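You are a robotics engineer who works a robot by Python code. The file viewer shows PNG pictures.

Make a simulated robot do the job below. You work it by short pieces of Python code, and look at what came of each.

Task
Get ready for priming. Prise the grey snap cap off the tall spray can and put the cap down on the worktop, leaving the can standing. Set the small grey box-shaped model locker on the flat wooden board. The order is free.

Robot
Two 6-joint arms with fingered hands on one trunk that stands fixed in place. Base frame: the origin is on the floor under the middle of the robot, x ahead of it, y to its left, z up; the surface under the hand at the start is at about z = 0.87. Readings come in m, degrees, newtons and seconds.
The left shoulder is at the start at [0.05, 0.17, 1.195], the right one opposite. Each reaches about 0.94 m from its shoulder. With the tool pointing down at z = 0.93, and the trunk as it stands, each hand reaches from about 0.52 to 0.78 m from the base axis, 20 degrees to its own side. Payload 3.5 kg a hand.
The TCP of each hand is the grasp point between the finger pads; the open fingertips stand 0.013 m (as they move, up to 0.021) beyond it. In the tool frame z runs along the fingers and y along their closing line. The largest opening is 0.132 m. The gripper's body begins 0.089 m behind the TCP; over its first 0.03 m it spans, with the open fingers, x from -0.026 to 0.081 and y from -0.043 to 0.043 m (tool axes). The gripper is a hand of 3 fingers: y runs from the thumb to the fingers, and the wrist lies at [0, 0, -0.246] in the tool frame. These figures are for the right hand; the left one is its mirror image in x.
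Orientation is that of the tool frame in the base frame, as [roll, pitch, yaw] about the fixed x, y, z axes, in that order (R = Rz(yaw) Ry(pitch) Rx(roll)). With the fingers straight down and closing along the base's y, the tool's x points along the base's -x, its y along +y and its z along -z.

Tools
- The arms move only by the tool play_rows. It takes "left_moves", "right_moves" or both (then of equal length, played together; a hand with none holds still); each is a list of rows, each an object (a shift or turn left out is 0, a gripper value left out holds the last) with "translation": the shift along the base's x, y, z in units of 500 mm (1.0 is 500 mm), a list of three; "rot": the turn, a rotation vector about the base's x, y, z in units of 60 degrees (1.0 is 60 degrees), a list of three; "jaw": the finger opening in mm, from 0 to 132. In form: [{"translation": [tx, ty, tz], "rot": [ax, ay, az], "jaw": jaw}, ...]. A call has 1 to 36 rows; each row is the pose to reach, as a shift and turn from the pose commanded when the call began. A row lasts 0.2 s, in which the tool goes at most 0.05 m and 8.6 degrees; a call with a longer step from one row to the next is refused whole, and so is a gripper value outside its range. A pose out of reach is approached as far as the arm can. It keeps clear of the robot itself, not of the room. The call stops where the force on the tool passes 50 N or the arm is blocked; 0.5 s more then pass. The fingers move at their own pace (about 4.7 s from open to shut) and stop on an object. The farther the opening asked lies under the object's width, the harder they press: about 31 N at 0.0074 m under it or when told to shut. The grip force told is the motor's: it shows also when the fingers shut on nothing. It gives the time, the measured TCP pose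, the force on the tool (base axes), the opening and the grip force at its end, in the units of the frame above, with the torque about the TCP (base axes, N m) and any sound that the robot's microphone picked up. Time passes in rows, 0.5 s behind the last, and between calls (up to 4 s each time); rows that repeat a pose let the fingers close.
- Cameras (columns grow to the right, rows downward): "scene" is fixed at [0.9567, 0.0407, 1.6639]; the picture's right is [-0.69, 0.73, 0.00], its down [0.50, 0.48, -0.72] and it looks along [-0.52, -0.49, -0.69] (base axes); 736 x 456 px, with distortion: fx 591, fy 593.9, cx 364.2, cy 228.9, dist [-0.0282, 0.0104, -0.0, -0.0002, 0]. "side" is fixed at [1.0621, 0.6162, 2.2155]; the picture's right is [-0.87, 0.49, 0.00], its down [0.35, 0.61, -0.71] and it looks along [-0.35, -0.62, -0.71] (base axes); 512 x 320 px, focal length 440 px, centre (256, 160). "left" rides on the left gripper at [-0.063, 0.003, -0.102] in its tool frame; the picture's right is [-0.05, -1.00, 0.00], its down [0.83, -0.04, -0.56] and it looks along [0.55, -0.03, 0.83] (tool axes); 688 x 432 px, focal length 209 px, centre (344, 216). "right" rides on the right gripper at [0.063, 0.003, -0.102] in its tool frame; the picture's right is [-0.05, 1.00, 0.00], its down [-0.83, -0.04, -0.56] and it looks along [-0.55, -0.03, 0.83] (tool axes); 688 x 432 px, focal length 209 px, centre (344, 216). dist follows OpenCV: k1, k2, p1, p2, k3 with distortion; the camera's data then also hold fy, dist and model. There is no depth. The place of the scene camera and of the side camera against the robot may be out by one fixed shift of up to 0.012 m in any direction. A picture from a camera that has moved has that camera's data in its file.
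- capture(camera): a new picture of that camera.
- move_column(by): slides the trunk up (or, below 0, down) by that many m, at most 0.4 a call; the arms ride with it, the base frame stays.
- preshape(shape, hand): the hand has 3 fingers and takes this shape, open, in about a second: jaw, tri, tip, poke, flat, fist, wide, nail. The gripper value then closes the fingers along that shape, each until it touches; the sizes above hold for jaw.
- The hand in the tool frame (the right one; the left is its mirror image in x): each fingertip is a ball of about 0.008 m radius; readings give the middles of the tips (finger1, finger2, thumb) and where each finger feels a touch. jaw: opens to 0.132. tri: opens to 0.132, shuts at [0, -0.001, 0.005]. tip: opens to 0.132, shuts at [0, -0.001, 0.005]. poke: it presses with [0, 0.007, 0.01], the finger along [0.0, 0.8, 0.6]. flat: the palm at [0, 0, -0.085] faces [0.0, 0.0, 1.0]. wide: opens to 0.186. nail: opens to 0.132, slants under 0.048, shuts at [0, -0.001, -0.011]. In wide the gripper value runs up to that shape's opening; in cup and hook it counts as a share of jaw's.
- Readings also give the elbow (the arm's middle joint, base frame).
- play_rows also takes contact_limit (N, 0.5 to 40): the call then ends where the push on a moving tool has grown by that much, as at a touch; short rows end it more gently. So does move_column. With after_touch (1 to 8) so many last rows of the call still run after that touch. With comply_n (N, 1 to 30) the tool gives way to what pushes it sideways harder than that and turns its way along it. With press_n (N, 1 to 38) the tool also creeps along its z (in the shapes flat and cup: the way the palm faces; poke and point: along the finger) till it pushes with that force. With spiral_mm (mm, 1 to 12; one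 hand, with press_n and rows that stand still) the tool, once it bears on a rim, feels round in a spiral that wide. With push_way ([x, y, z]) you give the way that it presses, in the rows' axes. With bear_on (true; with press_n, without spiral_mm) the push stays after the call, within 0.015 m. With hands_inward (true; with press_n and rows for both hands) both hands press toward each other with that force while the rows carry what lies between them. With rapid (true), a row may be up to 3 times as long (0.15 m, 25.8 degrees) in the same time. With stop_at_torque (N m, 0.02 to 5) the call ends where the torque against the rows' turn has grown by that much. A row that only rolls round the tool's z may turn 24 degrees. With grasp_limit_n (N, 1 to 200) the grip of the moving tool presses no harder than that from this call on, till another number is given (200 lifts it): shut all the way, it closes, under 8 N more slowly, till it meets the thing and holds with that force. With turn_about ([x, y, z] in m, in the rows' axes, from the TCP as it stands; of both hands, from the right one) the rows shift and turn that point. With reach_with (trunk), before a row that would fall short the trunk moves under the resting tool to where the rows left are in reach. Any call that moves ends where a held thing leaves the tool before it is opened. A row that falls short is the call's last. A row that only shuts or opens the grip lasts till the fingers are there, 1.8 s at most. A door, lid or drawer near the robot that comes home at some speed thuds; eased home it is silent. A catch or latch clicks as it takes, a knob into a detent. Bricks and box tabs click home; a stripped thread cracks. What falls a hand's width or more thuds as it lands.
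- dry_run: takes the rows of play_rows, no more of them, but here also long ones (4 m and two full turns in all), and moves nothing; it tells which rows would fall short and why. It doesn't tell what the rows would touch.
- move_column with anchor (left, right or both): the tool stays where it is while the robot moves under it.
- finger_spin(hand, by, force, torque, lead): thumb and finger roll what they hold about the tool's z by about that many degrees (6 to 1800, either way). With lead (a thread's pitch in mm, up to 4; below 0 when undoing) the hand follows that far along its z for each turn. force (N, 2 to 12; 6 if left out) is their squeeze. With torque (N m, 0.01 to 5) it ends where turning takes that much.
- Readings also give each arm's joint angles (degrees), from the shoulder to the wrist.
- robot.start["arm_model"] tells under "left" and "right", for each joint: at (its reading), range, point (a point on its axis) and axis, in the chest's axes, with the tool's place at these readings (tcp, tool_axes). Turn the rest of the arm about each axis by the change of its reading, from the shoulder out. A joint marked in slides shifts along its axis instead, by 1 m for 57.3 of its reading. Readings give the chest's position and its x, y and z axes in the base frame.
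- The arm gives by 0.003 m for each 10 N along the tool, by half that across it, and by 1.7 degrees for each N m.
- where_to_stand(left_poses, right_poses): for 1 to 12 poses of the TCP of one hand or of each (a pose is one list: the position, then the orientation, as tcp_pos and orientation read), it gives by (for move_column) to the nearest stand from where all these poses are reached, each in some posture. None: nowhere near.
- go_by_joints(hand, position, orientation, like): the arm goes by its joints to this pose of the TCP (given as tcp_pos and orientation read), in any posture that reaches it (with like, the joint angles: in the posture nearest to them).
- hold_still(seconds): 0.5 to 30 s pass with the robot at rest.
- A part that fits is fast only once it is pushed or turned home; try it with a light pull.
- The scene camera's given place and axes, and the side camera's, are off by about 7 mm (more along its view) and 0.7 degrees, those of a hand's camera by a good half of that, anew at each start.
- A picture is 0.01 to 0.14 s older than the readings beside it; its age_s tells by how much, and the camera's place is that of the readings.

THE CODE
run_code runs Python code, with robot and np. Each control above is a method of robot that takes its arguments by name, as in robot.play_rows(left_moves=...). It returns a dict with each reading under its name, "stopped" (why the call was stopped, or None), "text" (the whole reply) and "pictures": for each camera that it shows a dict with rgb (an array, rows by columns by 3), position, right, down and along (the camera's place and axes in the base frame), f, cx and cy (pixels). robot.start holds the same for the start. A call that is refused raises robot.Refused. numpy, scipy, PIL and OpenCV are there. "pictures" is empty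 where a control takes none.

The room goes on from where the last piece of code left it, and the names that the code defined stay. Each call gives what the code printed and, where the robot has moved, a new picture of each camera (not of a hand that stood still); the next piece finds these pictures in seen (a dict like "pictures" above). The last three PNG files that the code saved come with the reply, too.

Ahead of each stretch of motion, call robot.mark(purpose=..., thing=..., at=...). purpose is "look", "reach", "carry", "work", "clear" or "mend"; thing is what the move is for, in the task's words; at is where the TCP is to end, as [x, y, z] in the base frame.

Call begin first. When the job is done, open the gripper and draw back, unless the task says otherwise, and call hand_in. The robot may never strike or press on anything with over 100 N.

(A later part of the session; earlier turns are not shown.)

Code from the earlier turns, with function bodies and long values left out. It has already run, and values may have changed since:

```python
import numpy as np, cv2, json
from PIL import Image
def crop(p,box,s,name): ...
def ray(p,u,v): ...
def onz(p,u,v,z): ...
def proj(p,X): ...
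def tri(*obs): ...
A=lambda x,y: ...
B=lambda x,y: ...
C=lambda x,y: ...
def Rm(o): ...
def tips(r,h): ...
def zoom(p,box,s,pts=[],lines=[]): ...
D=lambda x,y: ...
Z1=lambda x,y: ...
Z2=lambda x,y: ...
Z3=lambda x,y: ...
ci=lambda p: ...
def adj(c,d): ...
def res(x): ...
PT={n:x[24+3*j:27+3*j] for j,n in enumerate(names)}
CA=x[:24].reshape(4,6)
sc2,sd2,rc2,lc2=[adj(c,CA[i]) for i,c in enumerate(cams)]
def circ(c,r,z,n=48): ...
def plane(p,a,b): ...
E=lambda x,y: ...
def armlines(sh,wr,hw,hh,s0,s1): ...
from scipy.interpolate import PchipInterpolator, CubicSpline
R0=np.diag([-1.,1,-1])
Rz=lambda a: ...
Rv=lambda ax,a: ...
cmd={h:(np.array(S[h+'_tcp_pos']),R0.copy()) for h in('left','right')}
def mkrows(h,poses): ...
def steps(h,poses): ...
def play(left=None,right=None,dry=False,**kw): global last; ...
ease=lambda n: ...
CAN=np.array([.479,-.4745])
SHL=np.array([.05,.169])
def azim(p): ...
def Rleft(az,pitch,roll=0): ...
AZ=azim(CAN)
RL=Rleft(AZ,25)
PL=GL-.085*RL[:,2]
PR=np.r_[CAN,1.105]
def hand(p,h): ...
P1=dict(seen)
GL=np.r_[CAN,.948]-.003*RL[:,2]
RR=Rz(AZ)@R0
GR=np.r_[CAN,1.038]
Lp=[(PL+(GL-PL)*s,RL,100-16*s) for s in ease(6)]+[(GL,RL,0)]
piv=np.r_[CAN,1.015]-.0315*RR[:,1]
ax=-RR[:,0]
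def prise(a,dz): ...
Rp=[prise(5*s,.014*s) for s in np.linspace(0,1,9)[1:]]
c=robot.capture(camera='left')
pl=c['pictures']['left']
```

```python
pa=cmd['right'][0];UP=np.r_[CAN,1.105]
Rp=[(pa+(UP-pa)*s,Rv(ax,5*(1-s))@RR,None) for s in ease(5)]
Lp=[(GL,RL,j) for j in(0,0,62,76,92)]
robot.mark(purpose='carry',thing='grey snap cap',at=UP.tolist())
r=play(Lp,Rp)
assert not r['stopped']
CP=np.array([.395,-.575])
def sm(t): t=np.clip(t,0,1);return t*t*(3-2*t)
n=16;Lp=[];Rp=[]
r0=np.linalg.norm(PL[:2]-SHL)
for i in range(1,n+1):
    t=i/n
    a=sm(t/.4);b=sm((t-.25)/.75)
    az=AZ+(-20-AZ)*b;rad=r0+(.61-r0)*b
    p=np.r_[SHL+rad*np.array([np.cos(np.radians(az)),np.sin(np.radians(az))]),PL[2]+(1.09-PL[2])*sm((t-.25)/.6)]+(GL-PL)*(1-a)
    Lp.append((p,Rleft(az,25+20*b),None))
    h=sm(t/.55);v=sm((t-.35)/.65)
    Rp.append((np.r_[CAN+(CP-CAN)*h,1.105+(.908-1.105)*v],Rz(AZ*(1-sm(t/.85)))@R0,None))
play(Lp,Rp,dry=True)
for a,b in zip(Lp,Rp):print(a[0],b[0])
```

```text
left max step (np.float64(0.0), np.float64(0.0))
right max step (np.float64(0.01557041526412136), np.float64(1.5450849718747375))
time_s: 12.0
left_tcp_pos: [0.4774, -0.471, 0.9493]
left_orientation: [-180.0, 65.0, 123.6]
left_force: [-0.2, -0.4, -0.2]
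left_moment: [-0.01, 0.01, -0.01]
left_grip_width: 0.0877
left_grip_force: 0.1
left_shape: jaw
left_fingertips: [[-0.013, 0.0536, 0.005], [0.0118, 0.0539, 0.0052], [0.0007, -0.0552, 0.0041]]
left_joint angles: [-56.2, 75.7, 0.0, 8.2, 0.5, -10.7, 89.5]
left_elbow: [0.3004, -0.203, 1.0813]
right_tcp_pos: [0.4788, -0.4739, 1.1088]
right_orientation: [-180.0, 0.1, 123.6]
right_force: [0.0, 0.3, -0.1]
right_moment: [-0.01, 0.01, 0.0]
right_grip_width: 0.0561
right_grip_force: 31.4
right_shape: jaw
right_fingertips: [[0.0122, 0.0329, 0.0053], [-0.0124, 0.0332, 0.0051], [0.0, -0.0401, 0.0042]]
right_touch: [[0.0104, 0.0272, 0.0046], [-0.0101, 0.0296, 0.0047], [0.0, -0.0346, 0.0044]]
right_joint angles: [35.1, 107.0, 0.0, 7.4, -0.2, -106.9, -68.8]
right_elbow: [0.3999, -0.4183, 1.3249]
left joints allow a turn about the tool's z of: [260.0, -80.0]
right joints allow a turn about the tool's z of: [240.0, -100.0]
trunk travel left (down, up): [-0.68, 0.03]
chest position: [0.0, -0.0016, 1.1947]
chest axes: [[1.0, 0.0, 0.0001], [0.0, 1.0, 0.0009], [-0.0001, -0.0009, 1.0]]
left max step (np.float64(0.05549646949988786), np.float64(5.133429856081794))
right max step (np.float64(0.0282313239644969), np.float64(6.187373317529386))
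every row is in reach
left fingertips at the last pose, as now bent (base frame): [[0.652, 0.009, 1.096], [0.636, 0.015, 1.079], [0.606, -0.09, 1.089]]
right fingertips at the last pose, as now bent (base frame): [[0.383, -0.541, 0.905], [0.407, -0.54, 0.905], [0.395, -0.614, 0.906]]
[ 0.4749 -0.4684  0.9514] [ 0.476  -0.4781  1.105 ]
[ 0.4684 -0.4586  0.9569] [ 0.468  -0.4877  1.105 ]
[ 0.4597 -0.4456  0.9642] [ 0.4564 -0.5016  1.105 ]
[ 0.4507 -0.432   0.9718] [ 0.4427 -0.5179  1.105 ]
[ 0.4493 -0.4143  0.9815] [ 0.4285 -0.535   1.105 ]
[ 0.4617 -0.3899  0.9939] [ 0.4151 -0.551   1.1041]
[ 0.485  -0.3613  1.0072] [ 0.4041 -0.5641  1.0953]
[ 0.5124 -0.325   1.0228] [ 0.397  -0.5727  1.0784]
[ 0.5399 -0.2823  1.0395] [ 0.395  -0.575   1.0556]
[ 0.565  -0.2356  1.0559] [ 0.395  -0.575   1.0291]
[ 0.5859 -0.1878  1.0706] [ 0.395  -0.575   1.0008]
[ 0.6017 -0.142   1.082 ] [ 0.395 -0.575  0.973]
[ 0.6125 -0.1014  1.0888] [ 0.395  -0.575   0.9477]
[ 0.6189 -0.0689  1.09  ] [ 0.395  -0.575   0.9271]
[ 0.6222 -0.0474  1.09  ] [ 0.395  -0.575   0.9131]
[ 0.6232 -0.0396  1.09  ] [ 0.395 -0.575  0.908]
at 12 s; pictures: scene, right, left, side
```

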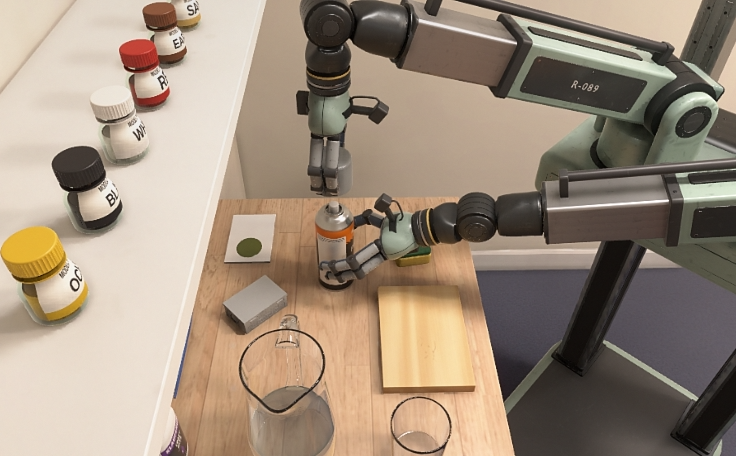

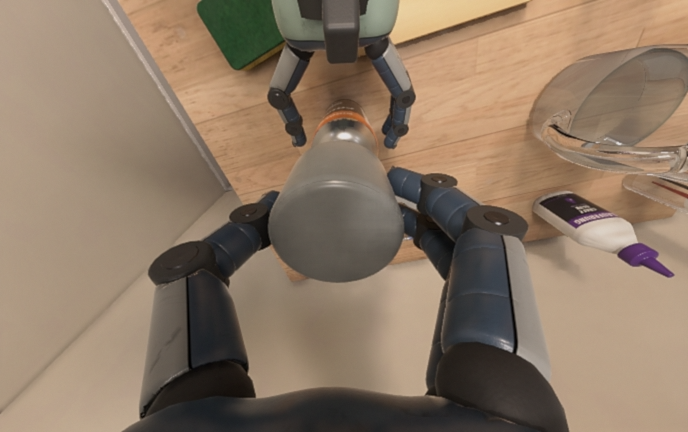

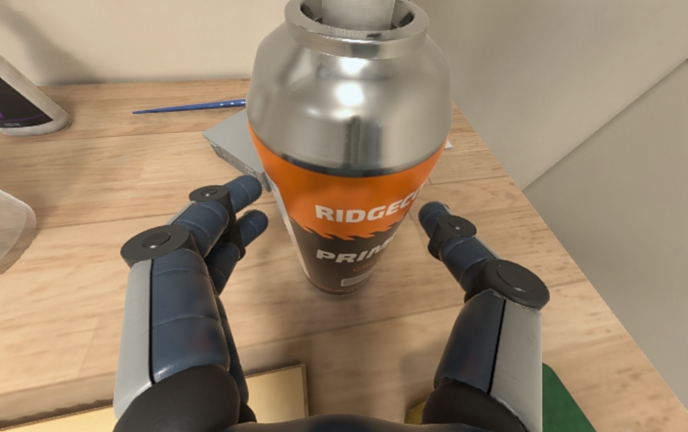

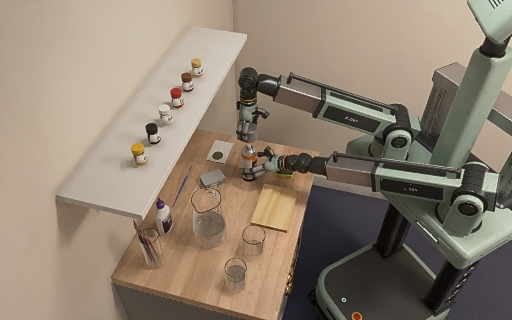

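```python
n=19;Lp=[];Rp=[]
for i in range(1,n+1):
    t=i/n
    a=sm(t/.4);b=sm((t-.25)/.75)
    az=AZ+(-20-AZ)*b;rad=r0+(.61-r0)*b
    p=np.r_[SHL+rad*np.array([np.cos(np.radians(az)),np.sin(np.radians(az))]),PL[2]+(1.09-PL[2])*sm((t-.25)/.6)]+(GL-PL)*(1-a)
    Lp.append((p,Rleft(az,25+20*b),None))
    h=sm(t/.55);v=sm((t-.35)/.65)
    Rp.append((np.r_[CAN+(CP-CAN)*h,1.105+(.906-1.105)*v],Rz(AZ*(1-sm(t/.85)))@R0,None))
robot.mark(purpose='carry',thing='grey snap cap',at=[*CP,.897])
r=play(Lp,Rp)
assert not r['stopped']
r=play(right=[(np.r_[CP,z],R0,None) for z in(.902,.899,.897,.895,.893,.891,.889)],contact_limit=2.5)
```

```text
left max step (np.float64(0.04677101542576652), np.float64(4.344113680191194))
right max step (np.float64(0.024050264569049018), np.float64(5.208853069744382))
time_s: 16.5
left_tcp_pos: [0.6205, -0.0373, 1.0896]
left_orientation: [179.4, 44.9, 159.6]
left_force: [0.3, 0.1, -0.4]
left_moment: [0.02, 0.03, 0.0]
left_grip_width: 0.0902
left_grip_force: 0.1
left_shape: jaw
left_fingertips: [[-0.013, 0.0536, 0.005], [0.0118, 0.0539, 0.0052], [0.0007, -0.0552, 0.0041]]
left_joint angles: [-19.8, 99.2, 0.0, 1.1, 0.1, -54.2, 89.6]
left_elbow: [0.3642, 0.0573, 1.2508]
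right_tcp_pos: [0.3956, -0.5738, 0.9063]
right_orientation: [-180.0, -0.1, 179.9]
right_force: [1.5, -0.4, -0.1]
right_moment: [-0.03, 0.01, -0.03]
right_grip_width: 0.0556
right_grip_force: 31.8
right_shape: jaw
right_fingertips: [[0.0122, 0.0329, 0.0053], [-0.0124, 0.0332, 0.0051], [0.0, -0.0401, 0.0042]]
right_touch: [[0.01, 0.0281, 0.0053], [-0.0103, 0.0297, 0.005], [0.0002, -0.0353, 0.004]]
right_joint angles: [49.4, 85.7, 0.0, 6.5, 0.0, -85.7, -139.4]
right_elbow: [0.3301, -0.5012, 1.1623]
left joints allow a turn about the tool's z of: [260.0, -80.0]
right joints allow a turn about the tool's z of: [310.0, -30.0]
trunk travel left (down, up): [-0.68, 0.03]
chest position: [0.0, -0.0013, 1.1947]
chest axes: [[1.0, 0.0, 0.0001], [0.0, 1.0, 0.0007], [-0.0001, -0.0007, 1.0]]
right max step (np.float64(0.0040000000000000036), np.float64(0.0))
time_s: 18.2
left_tcp_pos: [0.6205, -0.0375, 1.0896]
left_orientation: [179.4, 44.9, 159.6]
left_force: [-0.6, -0.2, 0.0]
left_moment: [-0.01, 0.01, 0.03]
left_grip_width: 0.0902
left_grip_force: 0.1
left_shape: jaw
left_fingertips: [[-0.013, 0.0536, 0.005], [0.0118, 0.0539, 0.0052], [0.0007, -0.0552, 0.0041]]
left_joint angles: [-19.9, 99.2, 0.0, 1.1, 0.1, -54.1, 89.6]
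left_elbow: [0.3642, 0.0573, 1.2508]
right_tcp_pos: [0.3942, -0.5746, 0.8922]
right_orientation: [179.9, -0.1, -180.0]
right_force: [0.9, 0.0, 1.6]
right_moment: [0.01, -0.01, -0.02]
right_grip_width: 0.0556
right_grip_force: 31.1
right_shape: jaw
right_fingertips: [[0.0122, 0.0329, 0.0053], [-0.0124, 0.0332, 0.0051], [0.0, -0.0401, 0.0042]]
right_touch: [[0.0099, 0.0286, 0.0045], [-0.0099, 0.03, 0.0047], [0.0002, -0.0356, 0.0038]]
right_joint angles: [49.5, 84.0, 0.0, 6.5, 0.0, -84.1, -139.7]
right_elbow: [0.3311, -0.4983, 1.1486]
right joints allow a turn about the tool's z of: [310.0, -30.0]
trunk travel left (down, up): [-0.68, 0.03]
chest position: [0.0, -0.0012, 1.1947]
chest axes: [[1.0, 0.0, 0.0001], [0.0, 1.0, 0.0006], [-0.0001, -0.0006, 1.0]]
at 18 s; pictures: scene, right, left, side
```

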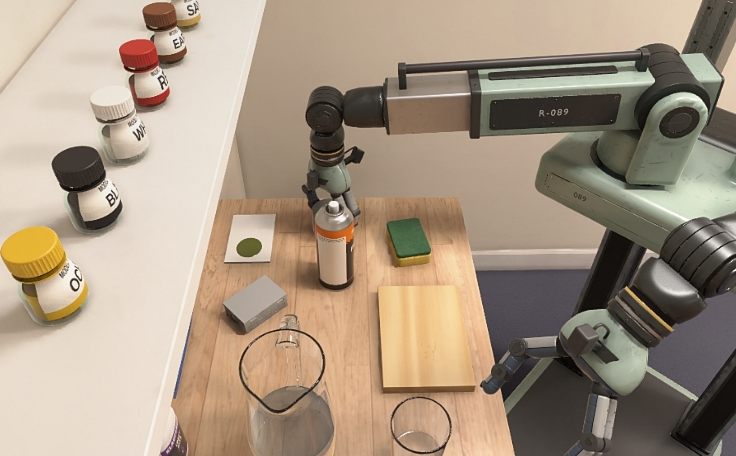

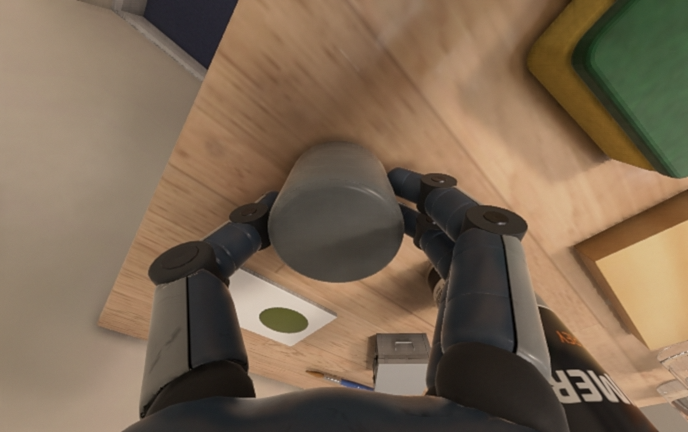

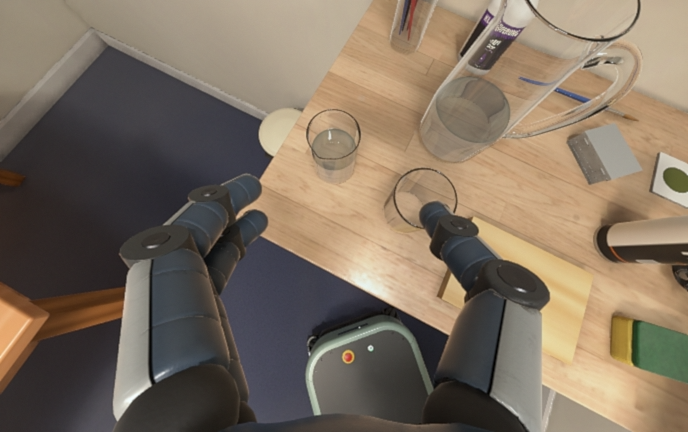

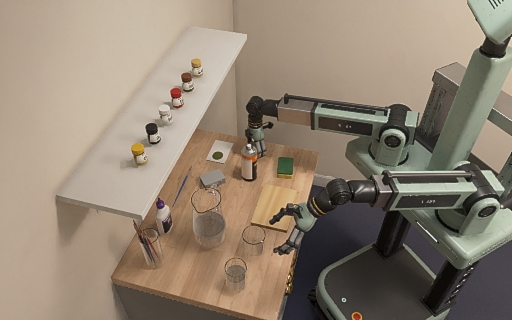

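```python
for q in [E(105,785),E(642,105)]:
    o,d=ray(sd2,*q)
    for w in(1.40,1.43):print(o+d*(w-(o[0]-o[1]))/(d[0]-d[1]))
LK=np.mean([PT[k] for k in('l1','l2','l3','l4')],0);print(LK)
def path(way,n):
    way=np.array(way,float);s=np.r_[0,np.cumsum(np.linalg.norm(np.diff(way,axis=0),axis=1))]
    f=PchipInterpolator(s,way);return [f(e*s[-1]) for e in ease(n)]
RK=Rz(-1.4)@R0
W=[[*CP,.891],[*CP,.945],[.425,-.603,.962],[.48,-.616,.962],[.545,-.602,.962],[.602,-.557,.958],[LK[0],LK[1],.935]]
Rgo=[(p,Rz(-1.4*e)@R0,86) for p,e in zip(path(W,16),ease(16))]
play(right=Rgo+[(np.r_[LK[:2],.89],RK,86)],dry=True)
for p in Rgo:print(p[0])
print(onz(sc2,379,286,.887),onz(sc2,456,286,.887),onz(sc2,475,385,.887),onz(sc2,383,387,.887))
```

```text
[ 1.1488 -0.2512  1.3678]
[ 1.1516 -0.2784  1.3411]
[ 0.5035 -0.8965  1.3562]
[ 0.4859 -0.9441  1.3291]
[ 0.6234 -0.5192  0.9019]
right max step (np.float64(0.04500000000000004), np.float64(0.13656322541128982))
every row is in reach
right fingertips at the last pose, as now bent (base frame): [[0.612, -0.485, 0.887], [0.636, -0.485, 0.887], [0.623, -0.558, 0.888]]
[ 0.395  -0.575   0.8954]
[ 0.395  -0.575   0.9077]
[ 0.395  -0.575   0.9253]
[ 0.395  -0.575   0.9428]
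[ 0.4057 -0.5872  0.9566]
[ 0.4313 -0.6056  0.962 ]
[ 0.463  -0.6144  0.962 ]
[ 0.4966 -0.6148  0.962 ]
[ 0.53  -0.607  0.962]
[ 0.5589 -0.5953  0.9618]
[ 0.5838 -0.5765  0.9604]
[ 0.6014 -0.5578  0.9581]
[ 0.6123 -0.5423  0.9519]
[ 0.619  -0.5299  0.9432]
[ 0.6224 -0.522   0.9371]
[ 0.6234 -0.5192  0.935 ]
[ 0.4505 -0.3951  0.887 ] [ 0.358 -0.298  0.887] [ 0.4956 -0.1586  0.887 ] [ 0.5934 -0.2568  0.887 ]
at 18 s; pictures: scene, side
```

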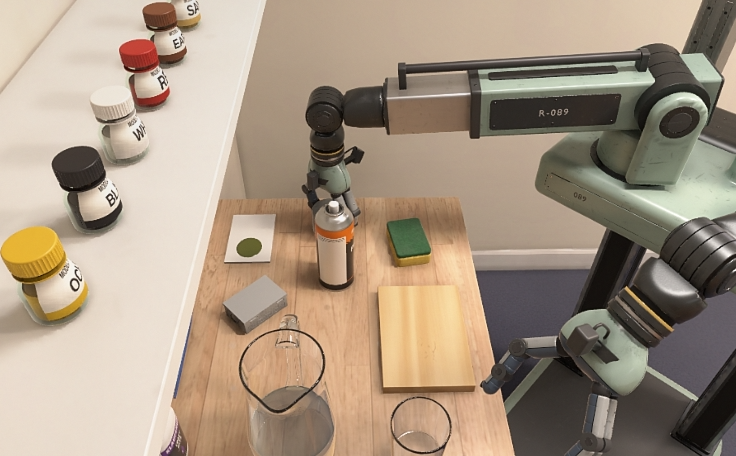

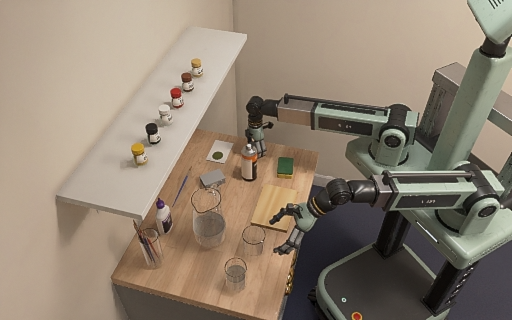

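```python
robot.mark(purpose='clear',thing='grey snap cap',at=[*CP,.89])
r=play(right=[(np.r_[CP,.89],R0,86)])
W=[[*CP,.89],[*CP,.949],[.425,-.603,.965],[.48,-.616,.965],[.545,-.602,.962],[.602,-.557,.956],[LK[0],LK[1],.932]]
Rgo=[(p,Rz(-1.4*e)@R0,86) for p,e in zip(path(W,16),ease(16))]
robot.mark(purpose='reach',thing='small grey model locker',at=[LK[0],LK[1],.89])
r=play(right=Rgo)
L=[[PT[k] for k in('l1','l2','l3','l4','l1')]]
Image.fromarray(zoom(hand(r['pictures']['right'],'right'),(220,40,470,290),4,pts=list(tips(r,'right')),lines=L)).save('a.png')
```

```text
right max step (np.float64(0.0010000000000000009), np.float64(0.0))
time_s: 19.0
left_tcp_pos: [0.6205, -0.0375, 1.0895]
left_orientation: [179.4, 44.9, 159.6]
left_force: [0.1, -0.4, -0.3]
left_moment: [-0.04, 0.03, -0.02]
left_grip_width: 0.0902
left_grip_force: 0.2
left_shape: jaw
left_fingertips: [[-0.013, 0.0536, 0.005], [0.0118, 0.0539, 0.0052], [0.0007, -0.0552, 0.0041]]
left_joint angles: [-19.9, 99.2, 0.0, 1.1, 0.1, -54.1, 89.6]
left_elbow: [0.3642, 0.0573, 1.2508]
right_tcp_pos: [0.3954, -0.5754, 0.8917]
right_orientation: [179.9, -0.1, -180.0]
right_force: [0.3, 0.7, 0.1]
right_moment: [0.05, 0.02, 0.02]
right_grip_width: 0.0785
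right_grip_force: 0.0
right_shape: jaw
right_fingertips: [[0.0121, 0.0457, 0.0056], [-0.0114, 0.0465, 0.0053], [-0.0004, -0.0507, 0.0043]]
right_joint angles: [49.5, 84.0, 0.0, 6.5, 0.0, -84.1, -139.6]
right_elbow: [0.3299, -0.4961, 1.1497]
right joints allow a turn about the tool's z of: [310.0, -30.0]
trunk travel left (down, up): [-0.68, 0.03]
chest position: [0.0, -0.0013, 1.1947]
chest axes: [[1.0, 0.0, 0.0001], [0.0, 1.0, 0.0007], [-0.0001, -0.0007, 1.0]]
right max step (np.float64(0.03484069404216761), np.float64(0.13656322541128982))
time_s: 22.7
left_tcp_pos: [0.6207, -0.0374, 1.0895]
left_orientation: [179.4, 44.9, 159.6]
left_force: [-0.1, 0.5, 0.6]
left_moment: [0.0, -0.02, -0.02]
left_grip_width: 0.0902
left_grip_force: 0.0
left_shape: jaw
left_fingertips: [[-0.013, 0.0536, 0.005], [0.0118, 0.0539, 0.0052], [0.0007, -0.0552, 0.0041]]
left_joint angles: [-19.9, 99.2, 0.0, 1.1, 0.1, -54.1, 89.6]
left_elbow: [0.3642, 0.0573, 1.2508]
right_tcp_pos: [0.6247, -0.5181, 0.9334]
right_orientation: [-179.9, -0.1, 178.7]
right_force: [-0.4, -0.6, -0.3]
right_moment: [-0.01, -0.02, 0.01]
right_grip_width: 0.0848
right_grip_force: 0.0
right_shape: jaw
right_fingertips: [[0.0129, 0.0508, 0.0054], [-0.0122, 0.0524, 0.0056], [-0.0005, -0.0532, 0.0035]]
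right_joint angles: [31.2, 88.8, 0.0, 14.4, -0.1, -88.8, -119.8]
right_elbow: [0.5414, -0.4666, 1.1834]
right joints allow a turn about the tool's z of: [290.0, -50.0]
trunk travel left (down, up): [-0.68, 0.03]
chest position: [0.0003, -0.0012, 1.1947]
chest axes: [[1.0, 0.0, -0.0001], [0.0, 1.0, 0.0006], [0.0001, -0.0006, 1.0]]
Traceback (most recent call last):
  File "code15", line 9, in <module>
    Image.fromarray(zoom(hand(r['pictures']['right'],'right'),(220,40,470,290),4,pts=list(tips(r,'right')),lines=L)).save('a.png')
                              ~~~~~~~~~~~~~^^^^^^^^^
KeyError: 'right'
at 23 s; pictures: scene, right, side
```

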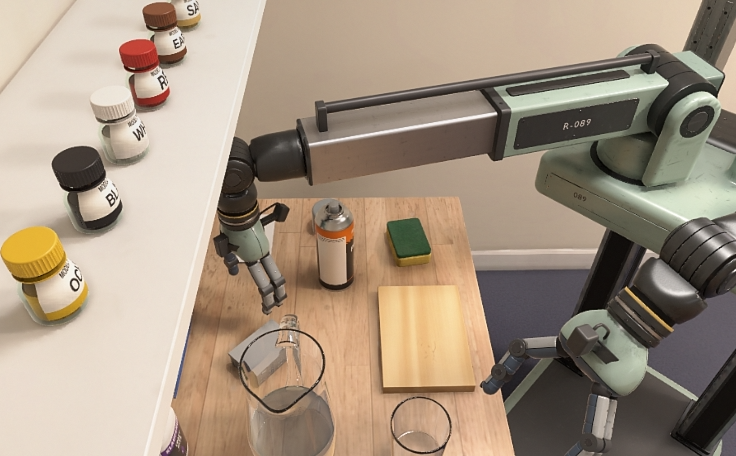

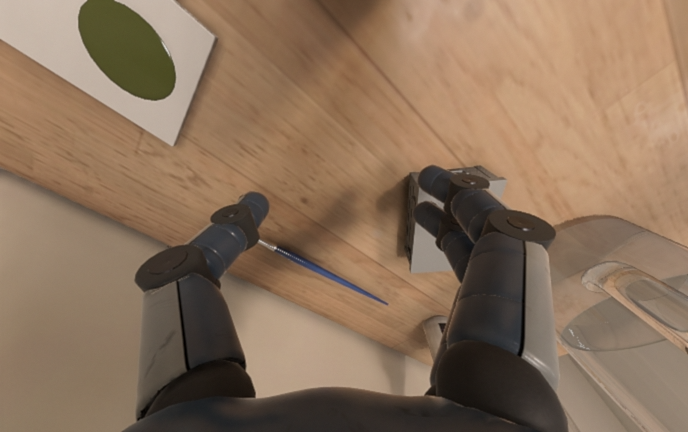

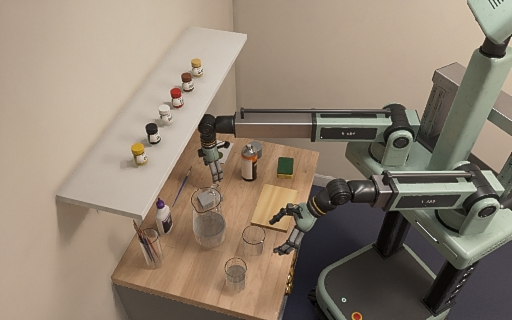

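```python
P2={k:robot.capture(camera=k)['pictures'][k] for k in('scene','side','right','left')}
s2,d2,r2,l2=adj(P2['scene'],CA[0]),adj(P2['side'],CA[1]),hand(P2['right'],'right'),hand(P2['left'],'left')
L=[[PT[k] for k in('l1','l2','l3','l4','l1')]]
Image.fromarray(zoom(r2,(380,140,688,380),4,lines=L)).save('a.png')
Image.fromarray(np.hstack([zoom(s2,(210,270,340,410),6,lines=L),zoom(d2,(180,160,240,230),12,lines=L)])).save('b.png')
Image.fromarray(zoom(l2,(460,0,688,220),5,lines=L)).save('c.png')
```

```text
at 23 s; pictures: a.png, b.png, c.png
```

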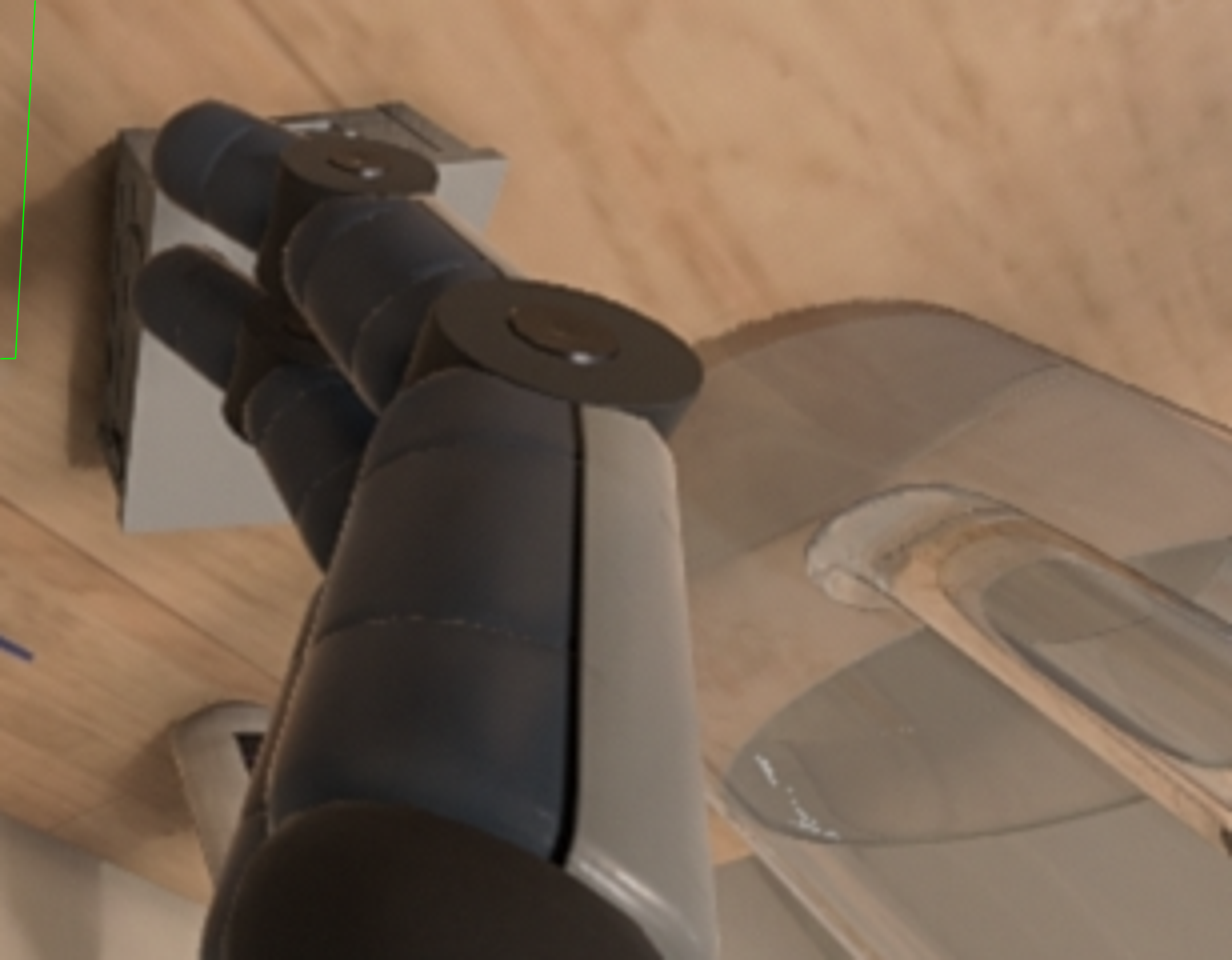

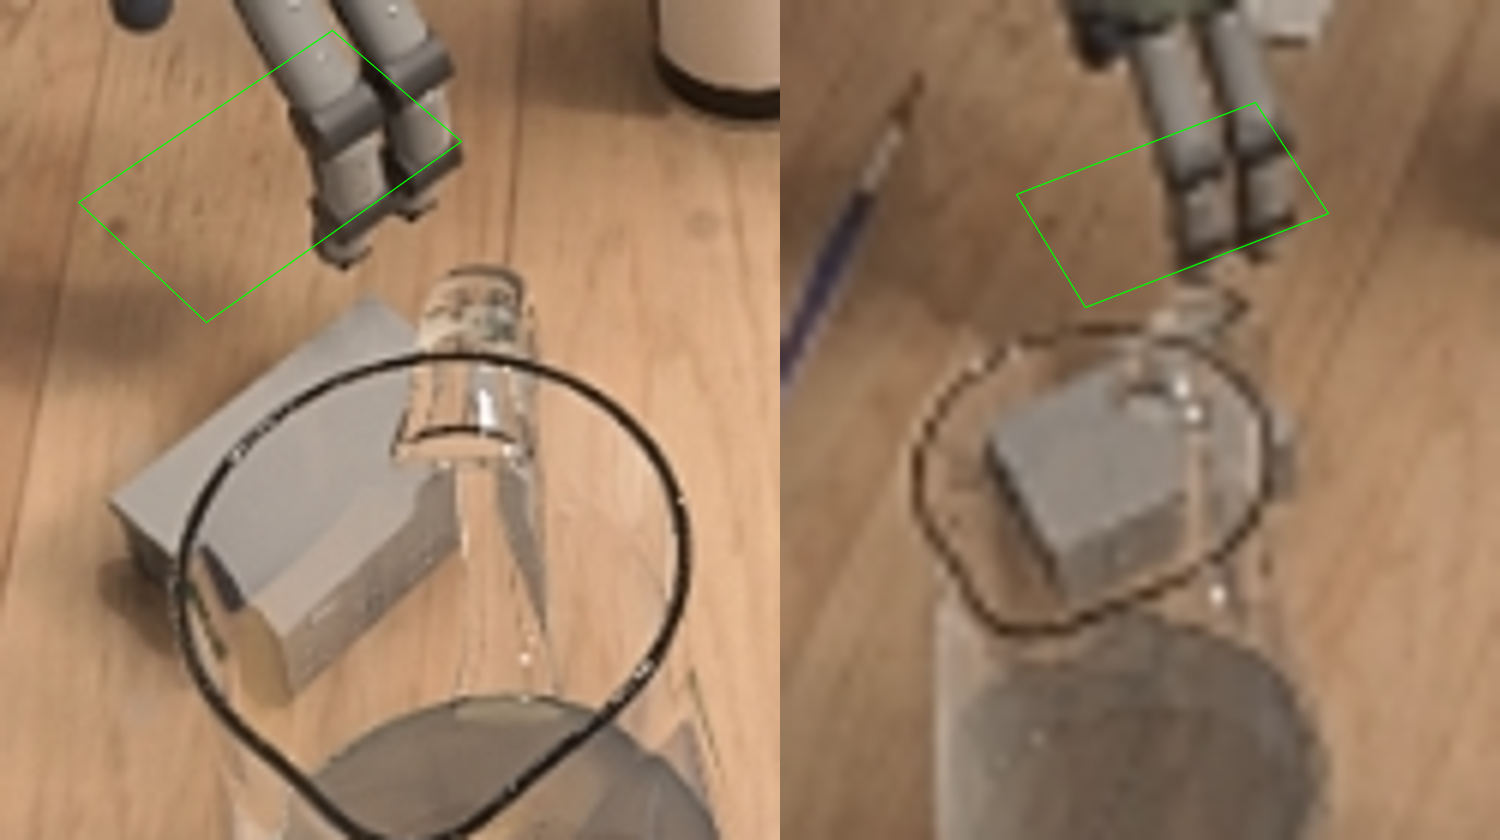

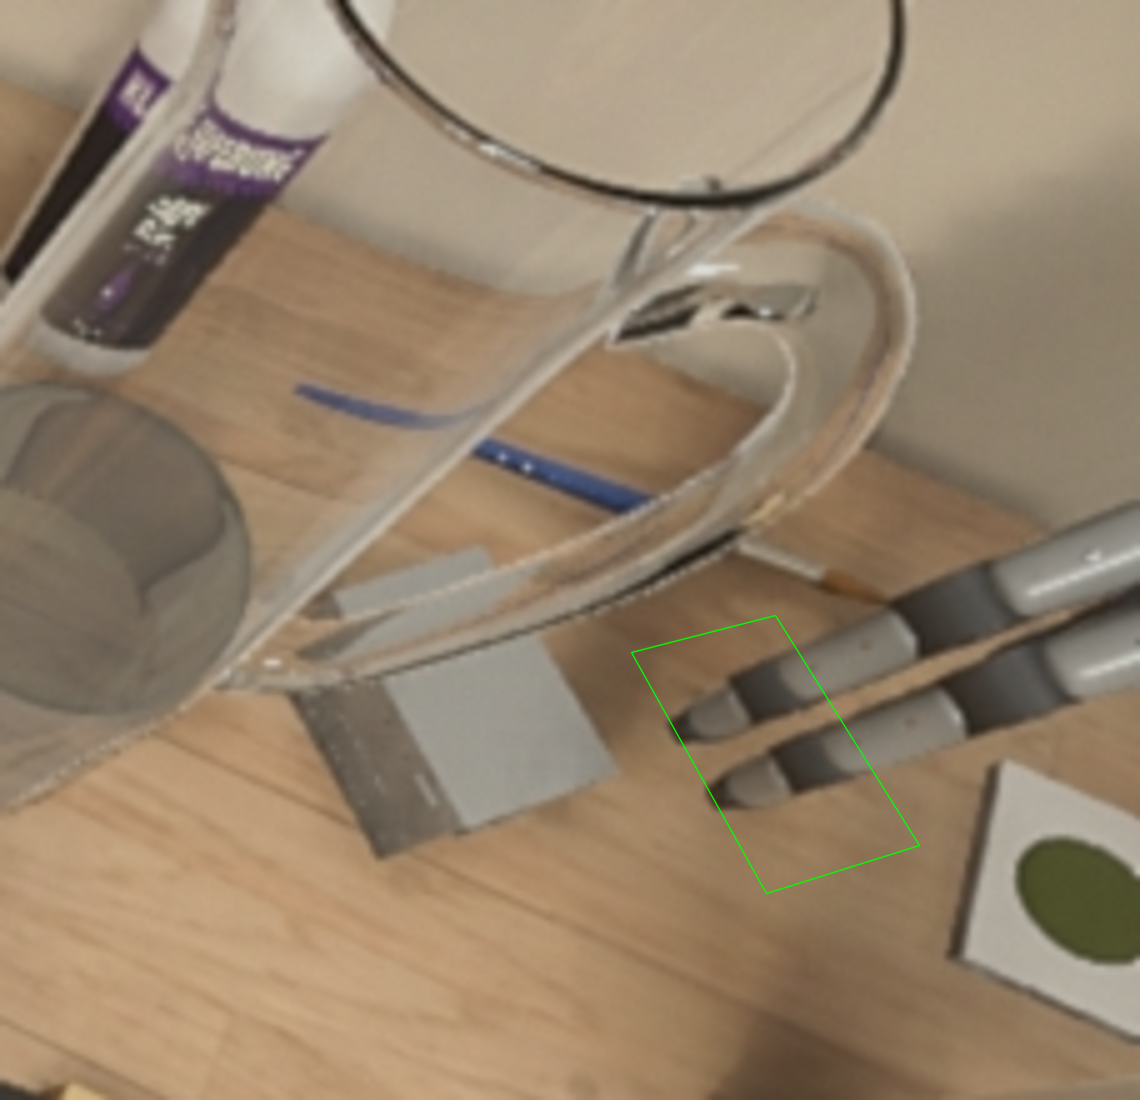

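```python
a2=lambda x,y:(r2,380+x/4-.5,140+y/4-.5)
b2=lambda x,y:(s2,210+x/6-.5,270+y/6-.5)
c2=lambda x,y:(l2,460+x/5-.5,y/5-.5)
e2=lambda x,y:(d2,180+(x-780)/12-.5,160+y/12-.5)
obs={'l1':[b2(368,292),c2(617,771)],'l2':[a2(507,156),c2(467,829)],'l4':[b2(108,499),a2(124,532),c2(480,545),e2(990,432)],'l3':[c2(333,592),e2(1057,548)],'l2b':[a2(400,102),c2(381,859)],'l1b':[a2(120,130)]}
for k,o in obs.items():
    print(k,tri(*o) if len(o)>1 else '',[onz(*q,.871 if 'b' in k else .901)[:2] for q in o])
# handle: plane through it from the scene picture, outline from the left camera
n,o=plane(s2,b2(475,270)[1:],b2(508,705)[1:]);print(n)
H=[]
for q in [(790,200),(870,220),(912,290),(905,380),(850,460),(750,535),(640,600),(500,645),(350,685),(225,690)]:
    oo,d=ray(*c2(*q));H.append(oo+d*((o-oo)@n)/(d@n));print(H[-1])
r1=hand(P1['right'],'right')
Image.fromarray(zoom(r1,(500,30,688,230),5,lines=[H,circ([.744,-.287],.065,.9)])).save('a.png')
Image.fromarray(zoom(r2,(480,160,688,430),4,lines=[H[3:],circ([.744,-.287],.065,.9)])).save('b.png')
```

```text
l1 (array([ 0.6317, -0.4683,  0.8992]), [0.0008, 0.0008]) [array([ 0.6317, -0.4678]), array([ 0.632 , -0.4647])]
l2 (array([ 0.6306, -0.4072,  0.9001]), [0.0018, 0.0018]) [array([ 0.6321, -0.4077]), array([ 0.6287, -0.4051])]
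l4 (array([ 0.7205, -0.4624,  0.9012]), [0.0023, 0.0024, 0.0008, 0.0048]) [array([ 0.7211, -0.4649]), array([ 0.7232, -0.4636]), array([ 0.7212, -0.4622]), array([ 0.7178, -0.4578])]
l3 (array([ 0.7194, -0.4024,  0.9018]), [0.0002, 0.0002]) [array([ 0.7198, -0.4031]), array([ 0.719 , -0.4033])]
l2b (array([ 0.6326, -0.4087,  0.8694]), [0.0014, 0.0014]) [array([ 0.6334, -0.4097]), array([ 0.631 , -0.4062])]
l1b  [array([ 0.6353, -0.4654])]
[ 0.788  -0.6148  0.0348]
[ 0.7014 -0.322   1.0634]
[ 0.6931 -0.3326  1.064 ]
[ 0.6822 -0.3471  1.0566]
[ 0.6717 -0.3613  1.0434]
[ 0.6651 -0.3706  1.0274]
[ 0.6624 -0.3753  1.0067]
[ 0.6619 -0.3773  0.9835]
[ 0.6684 -0.3703  0.9584]
[ 0.6785 -0.3591  0.9287]
[ 0.6942 -0.34    0.9106]
at 23 s; pictures: a.png, b.png
```

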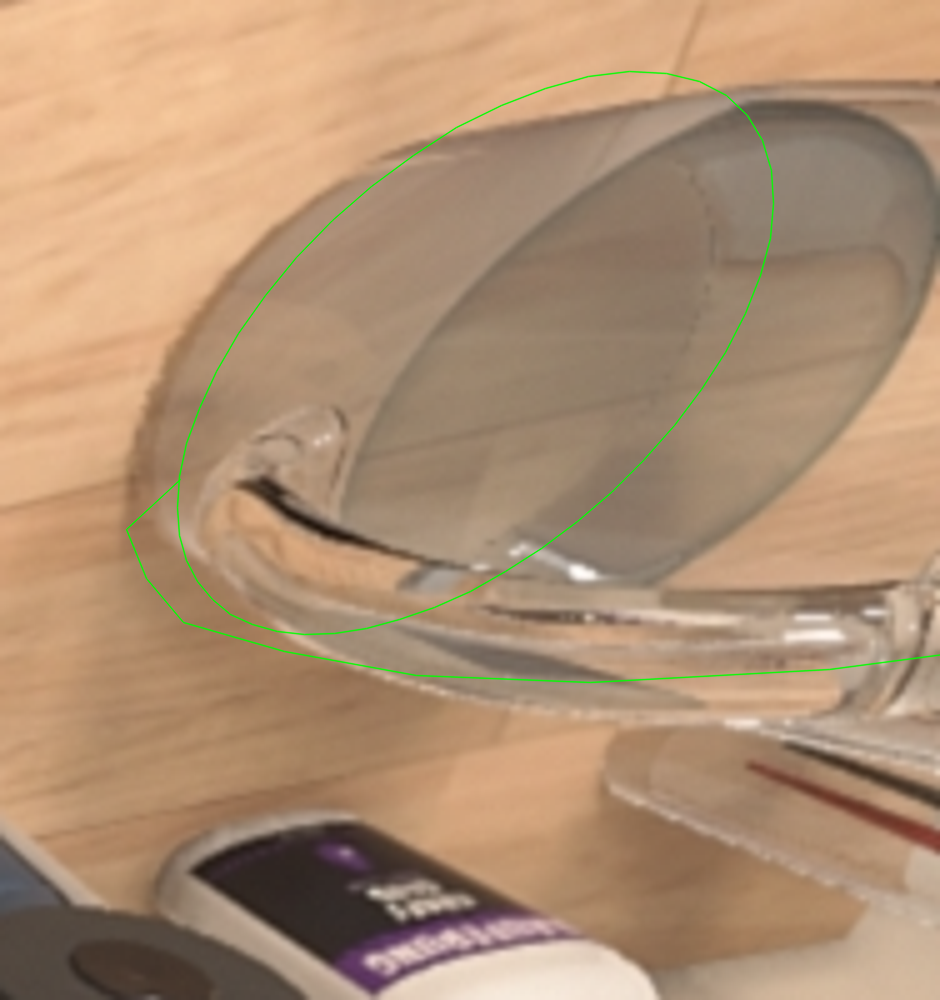

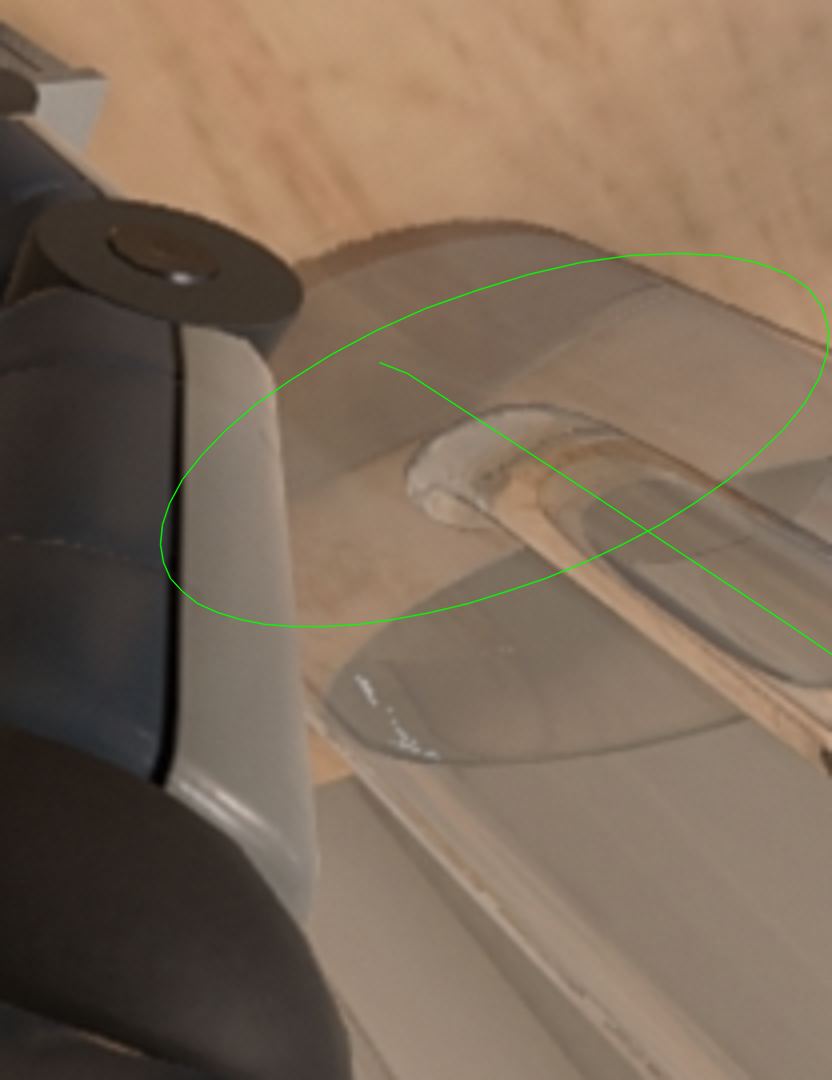

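```python
tc={'position':np.array([.063,.003,-.102]),'right':np.array([-.052,.9986,0]),'down':np.array([-.83,-.044,-.556]),'along':np.array([-.555,-.029,.831]),'f':209.4,'cx':344,'cy':216}
def onx(u,v,x):
    o,d=ray(tc,u,v);return o+d*(x-o[0])/d[0]
for nm,f1,f2,t1,t2 in[(132,(518,222),(492,181),(178,258),(196,214)),(85,(522,223),(469,180),(160,263),(230,214)),(56,(495,216),(438,179),(174,260),(247,212))]:
    print(nm,onx(*f1,.023),onx(*f2,.022),onx(*t1,.012),onx(*t2,.011))
print('knuckle outer',onx(556,234,.023))
s1=adj(P1['scene'],CA[0])
def toolL(p,Q):
    f=lambda v:p+Q@np.array(v)
    L=[[f([0,0,0]),f([0,0,-.246])]]
    for z in(-.09,-.12,-.15,-.18,-.246):L.append([f([-.05,0,z]),f([.08,0,z])])
    L.append([f([-.05,0,-.09]),f([-.05,0,-.246])]);L.append([f([-.03,0,-.09]),f([-.03,0,-.246])])
    return L
Image.fromarray(zoom(s1,(280,0,430,160),7,lines=toolL(np.array([.4791,-.4746,1.1063]),RR))).save('a.png')
Image.fromarray(zoom(s2,(200,120,370,330),5,lines=toolL(np.array(r['right_tcp_pos']),RK))).save('b.png')
print('nozzle',tri((s2,334,201),(d2,251,144.5)))
# handle centre line from two hand views and scene
print('handle foot',tri(a2(870,540),c2(240,670),(r1,500+265/5,30+460/5)))
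n2,o2=plane(r2,a2(900,540)[1:],a2(1230,720)[1:])
for q in [(850,460),(750,535),(640,600),(500,645),(350,685)]:
    oo,d=ray(*c2(*q));print(oo+d*((o2-oo)@n2)/(d@n2))
```

```text
132 [ 0.023   0.0544 -0.0496] [ 0.022   0.0649 -0.0184] [ 0.012  -0.0592 -0.0481] [ 0.011  -0.0718 -0.0168]
85 [ 0.023   0.0552 -0.0502] [ 0.022   0.0561 -0.0163] [ 0.012  -0.0642 -0.0502] [ 0.011  -0.0544 -0.0182]
56 [ 0.023   0.0497 -0.0459] [ 0.022   0.0436 -0.0137] [ 0.012 -0.06  -0.049] [ 0.011  -0.0465 -0.017 ]
knuckle outer [ 0.023   0.0606 -0.0559]
nozzle (array([ 0.4553, -0.4955,  1.0225]), [0.0013, 0.0013])
handle foot (array([ 0.6977, -0.3328,  0.9266]), [0.0057, 0.0039, 0.0024])
[ 0.6623 -0.3565  1.0347]
[ 0.6609 -0.3674  1.0112]
[ 0.6617 -0.3761  0.9842]
[ 0.6692 -0.3744  0.9555]
[ 0.6808 -0.3684  0.9209]
at 23 s; pictures: a.png, b.png
```

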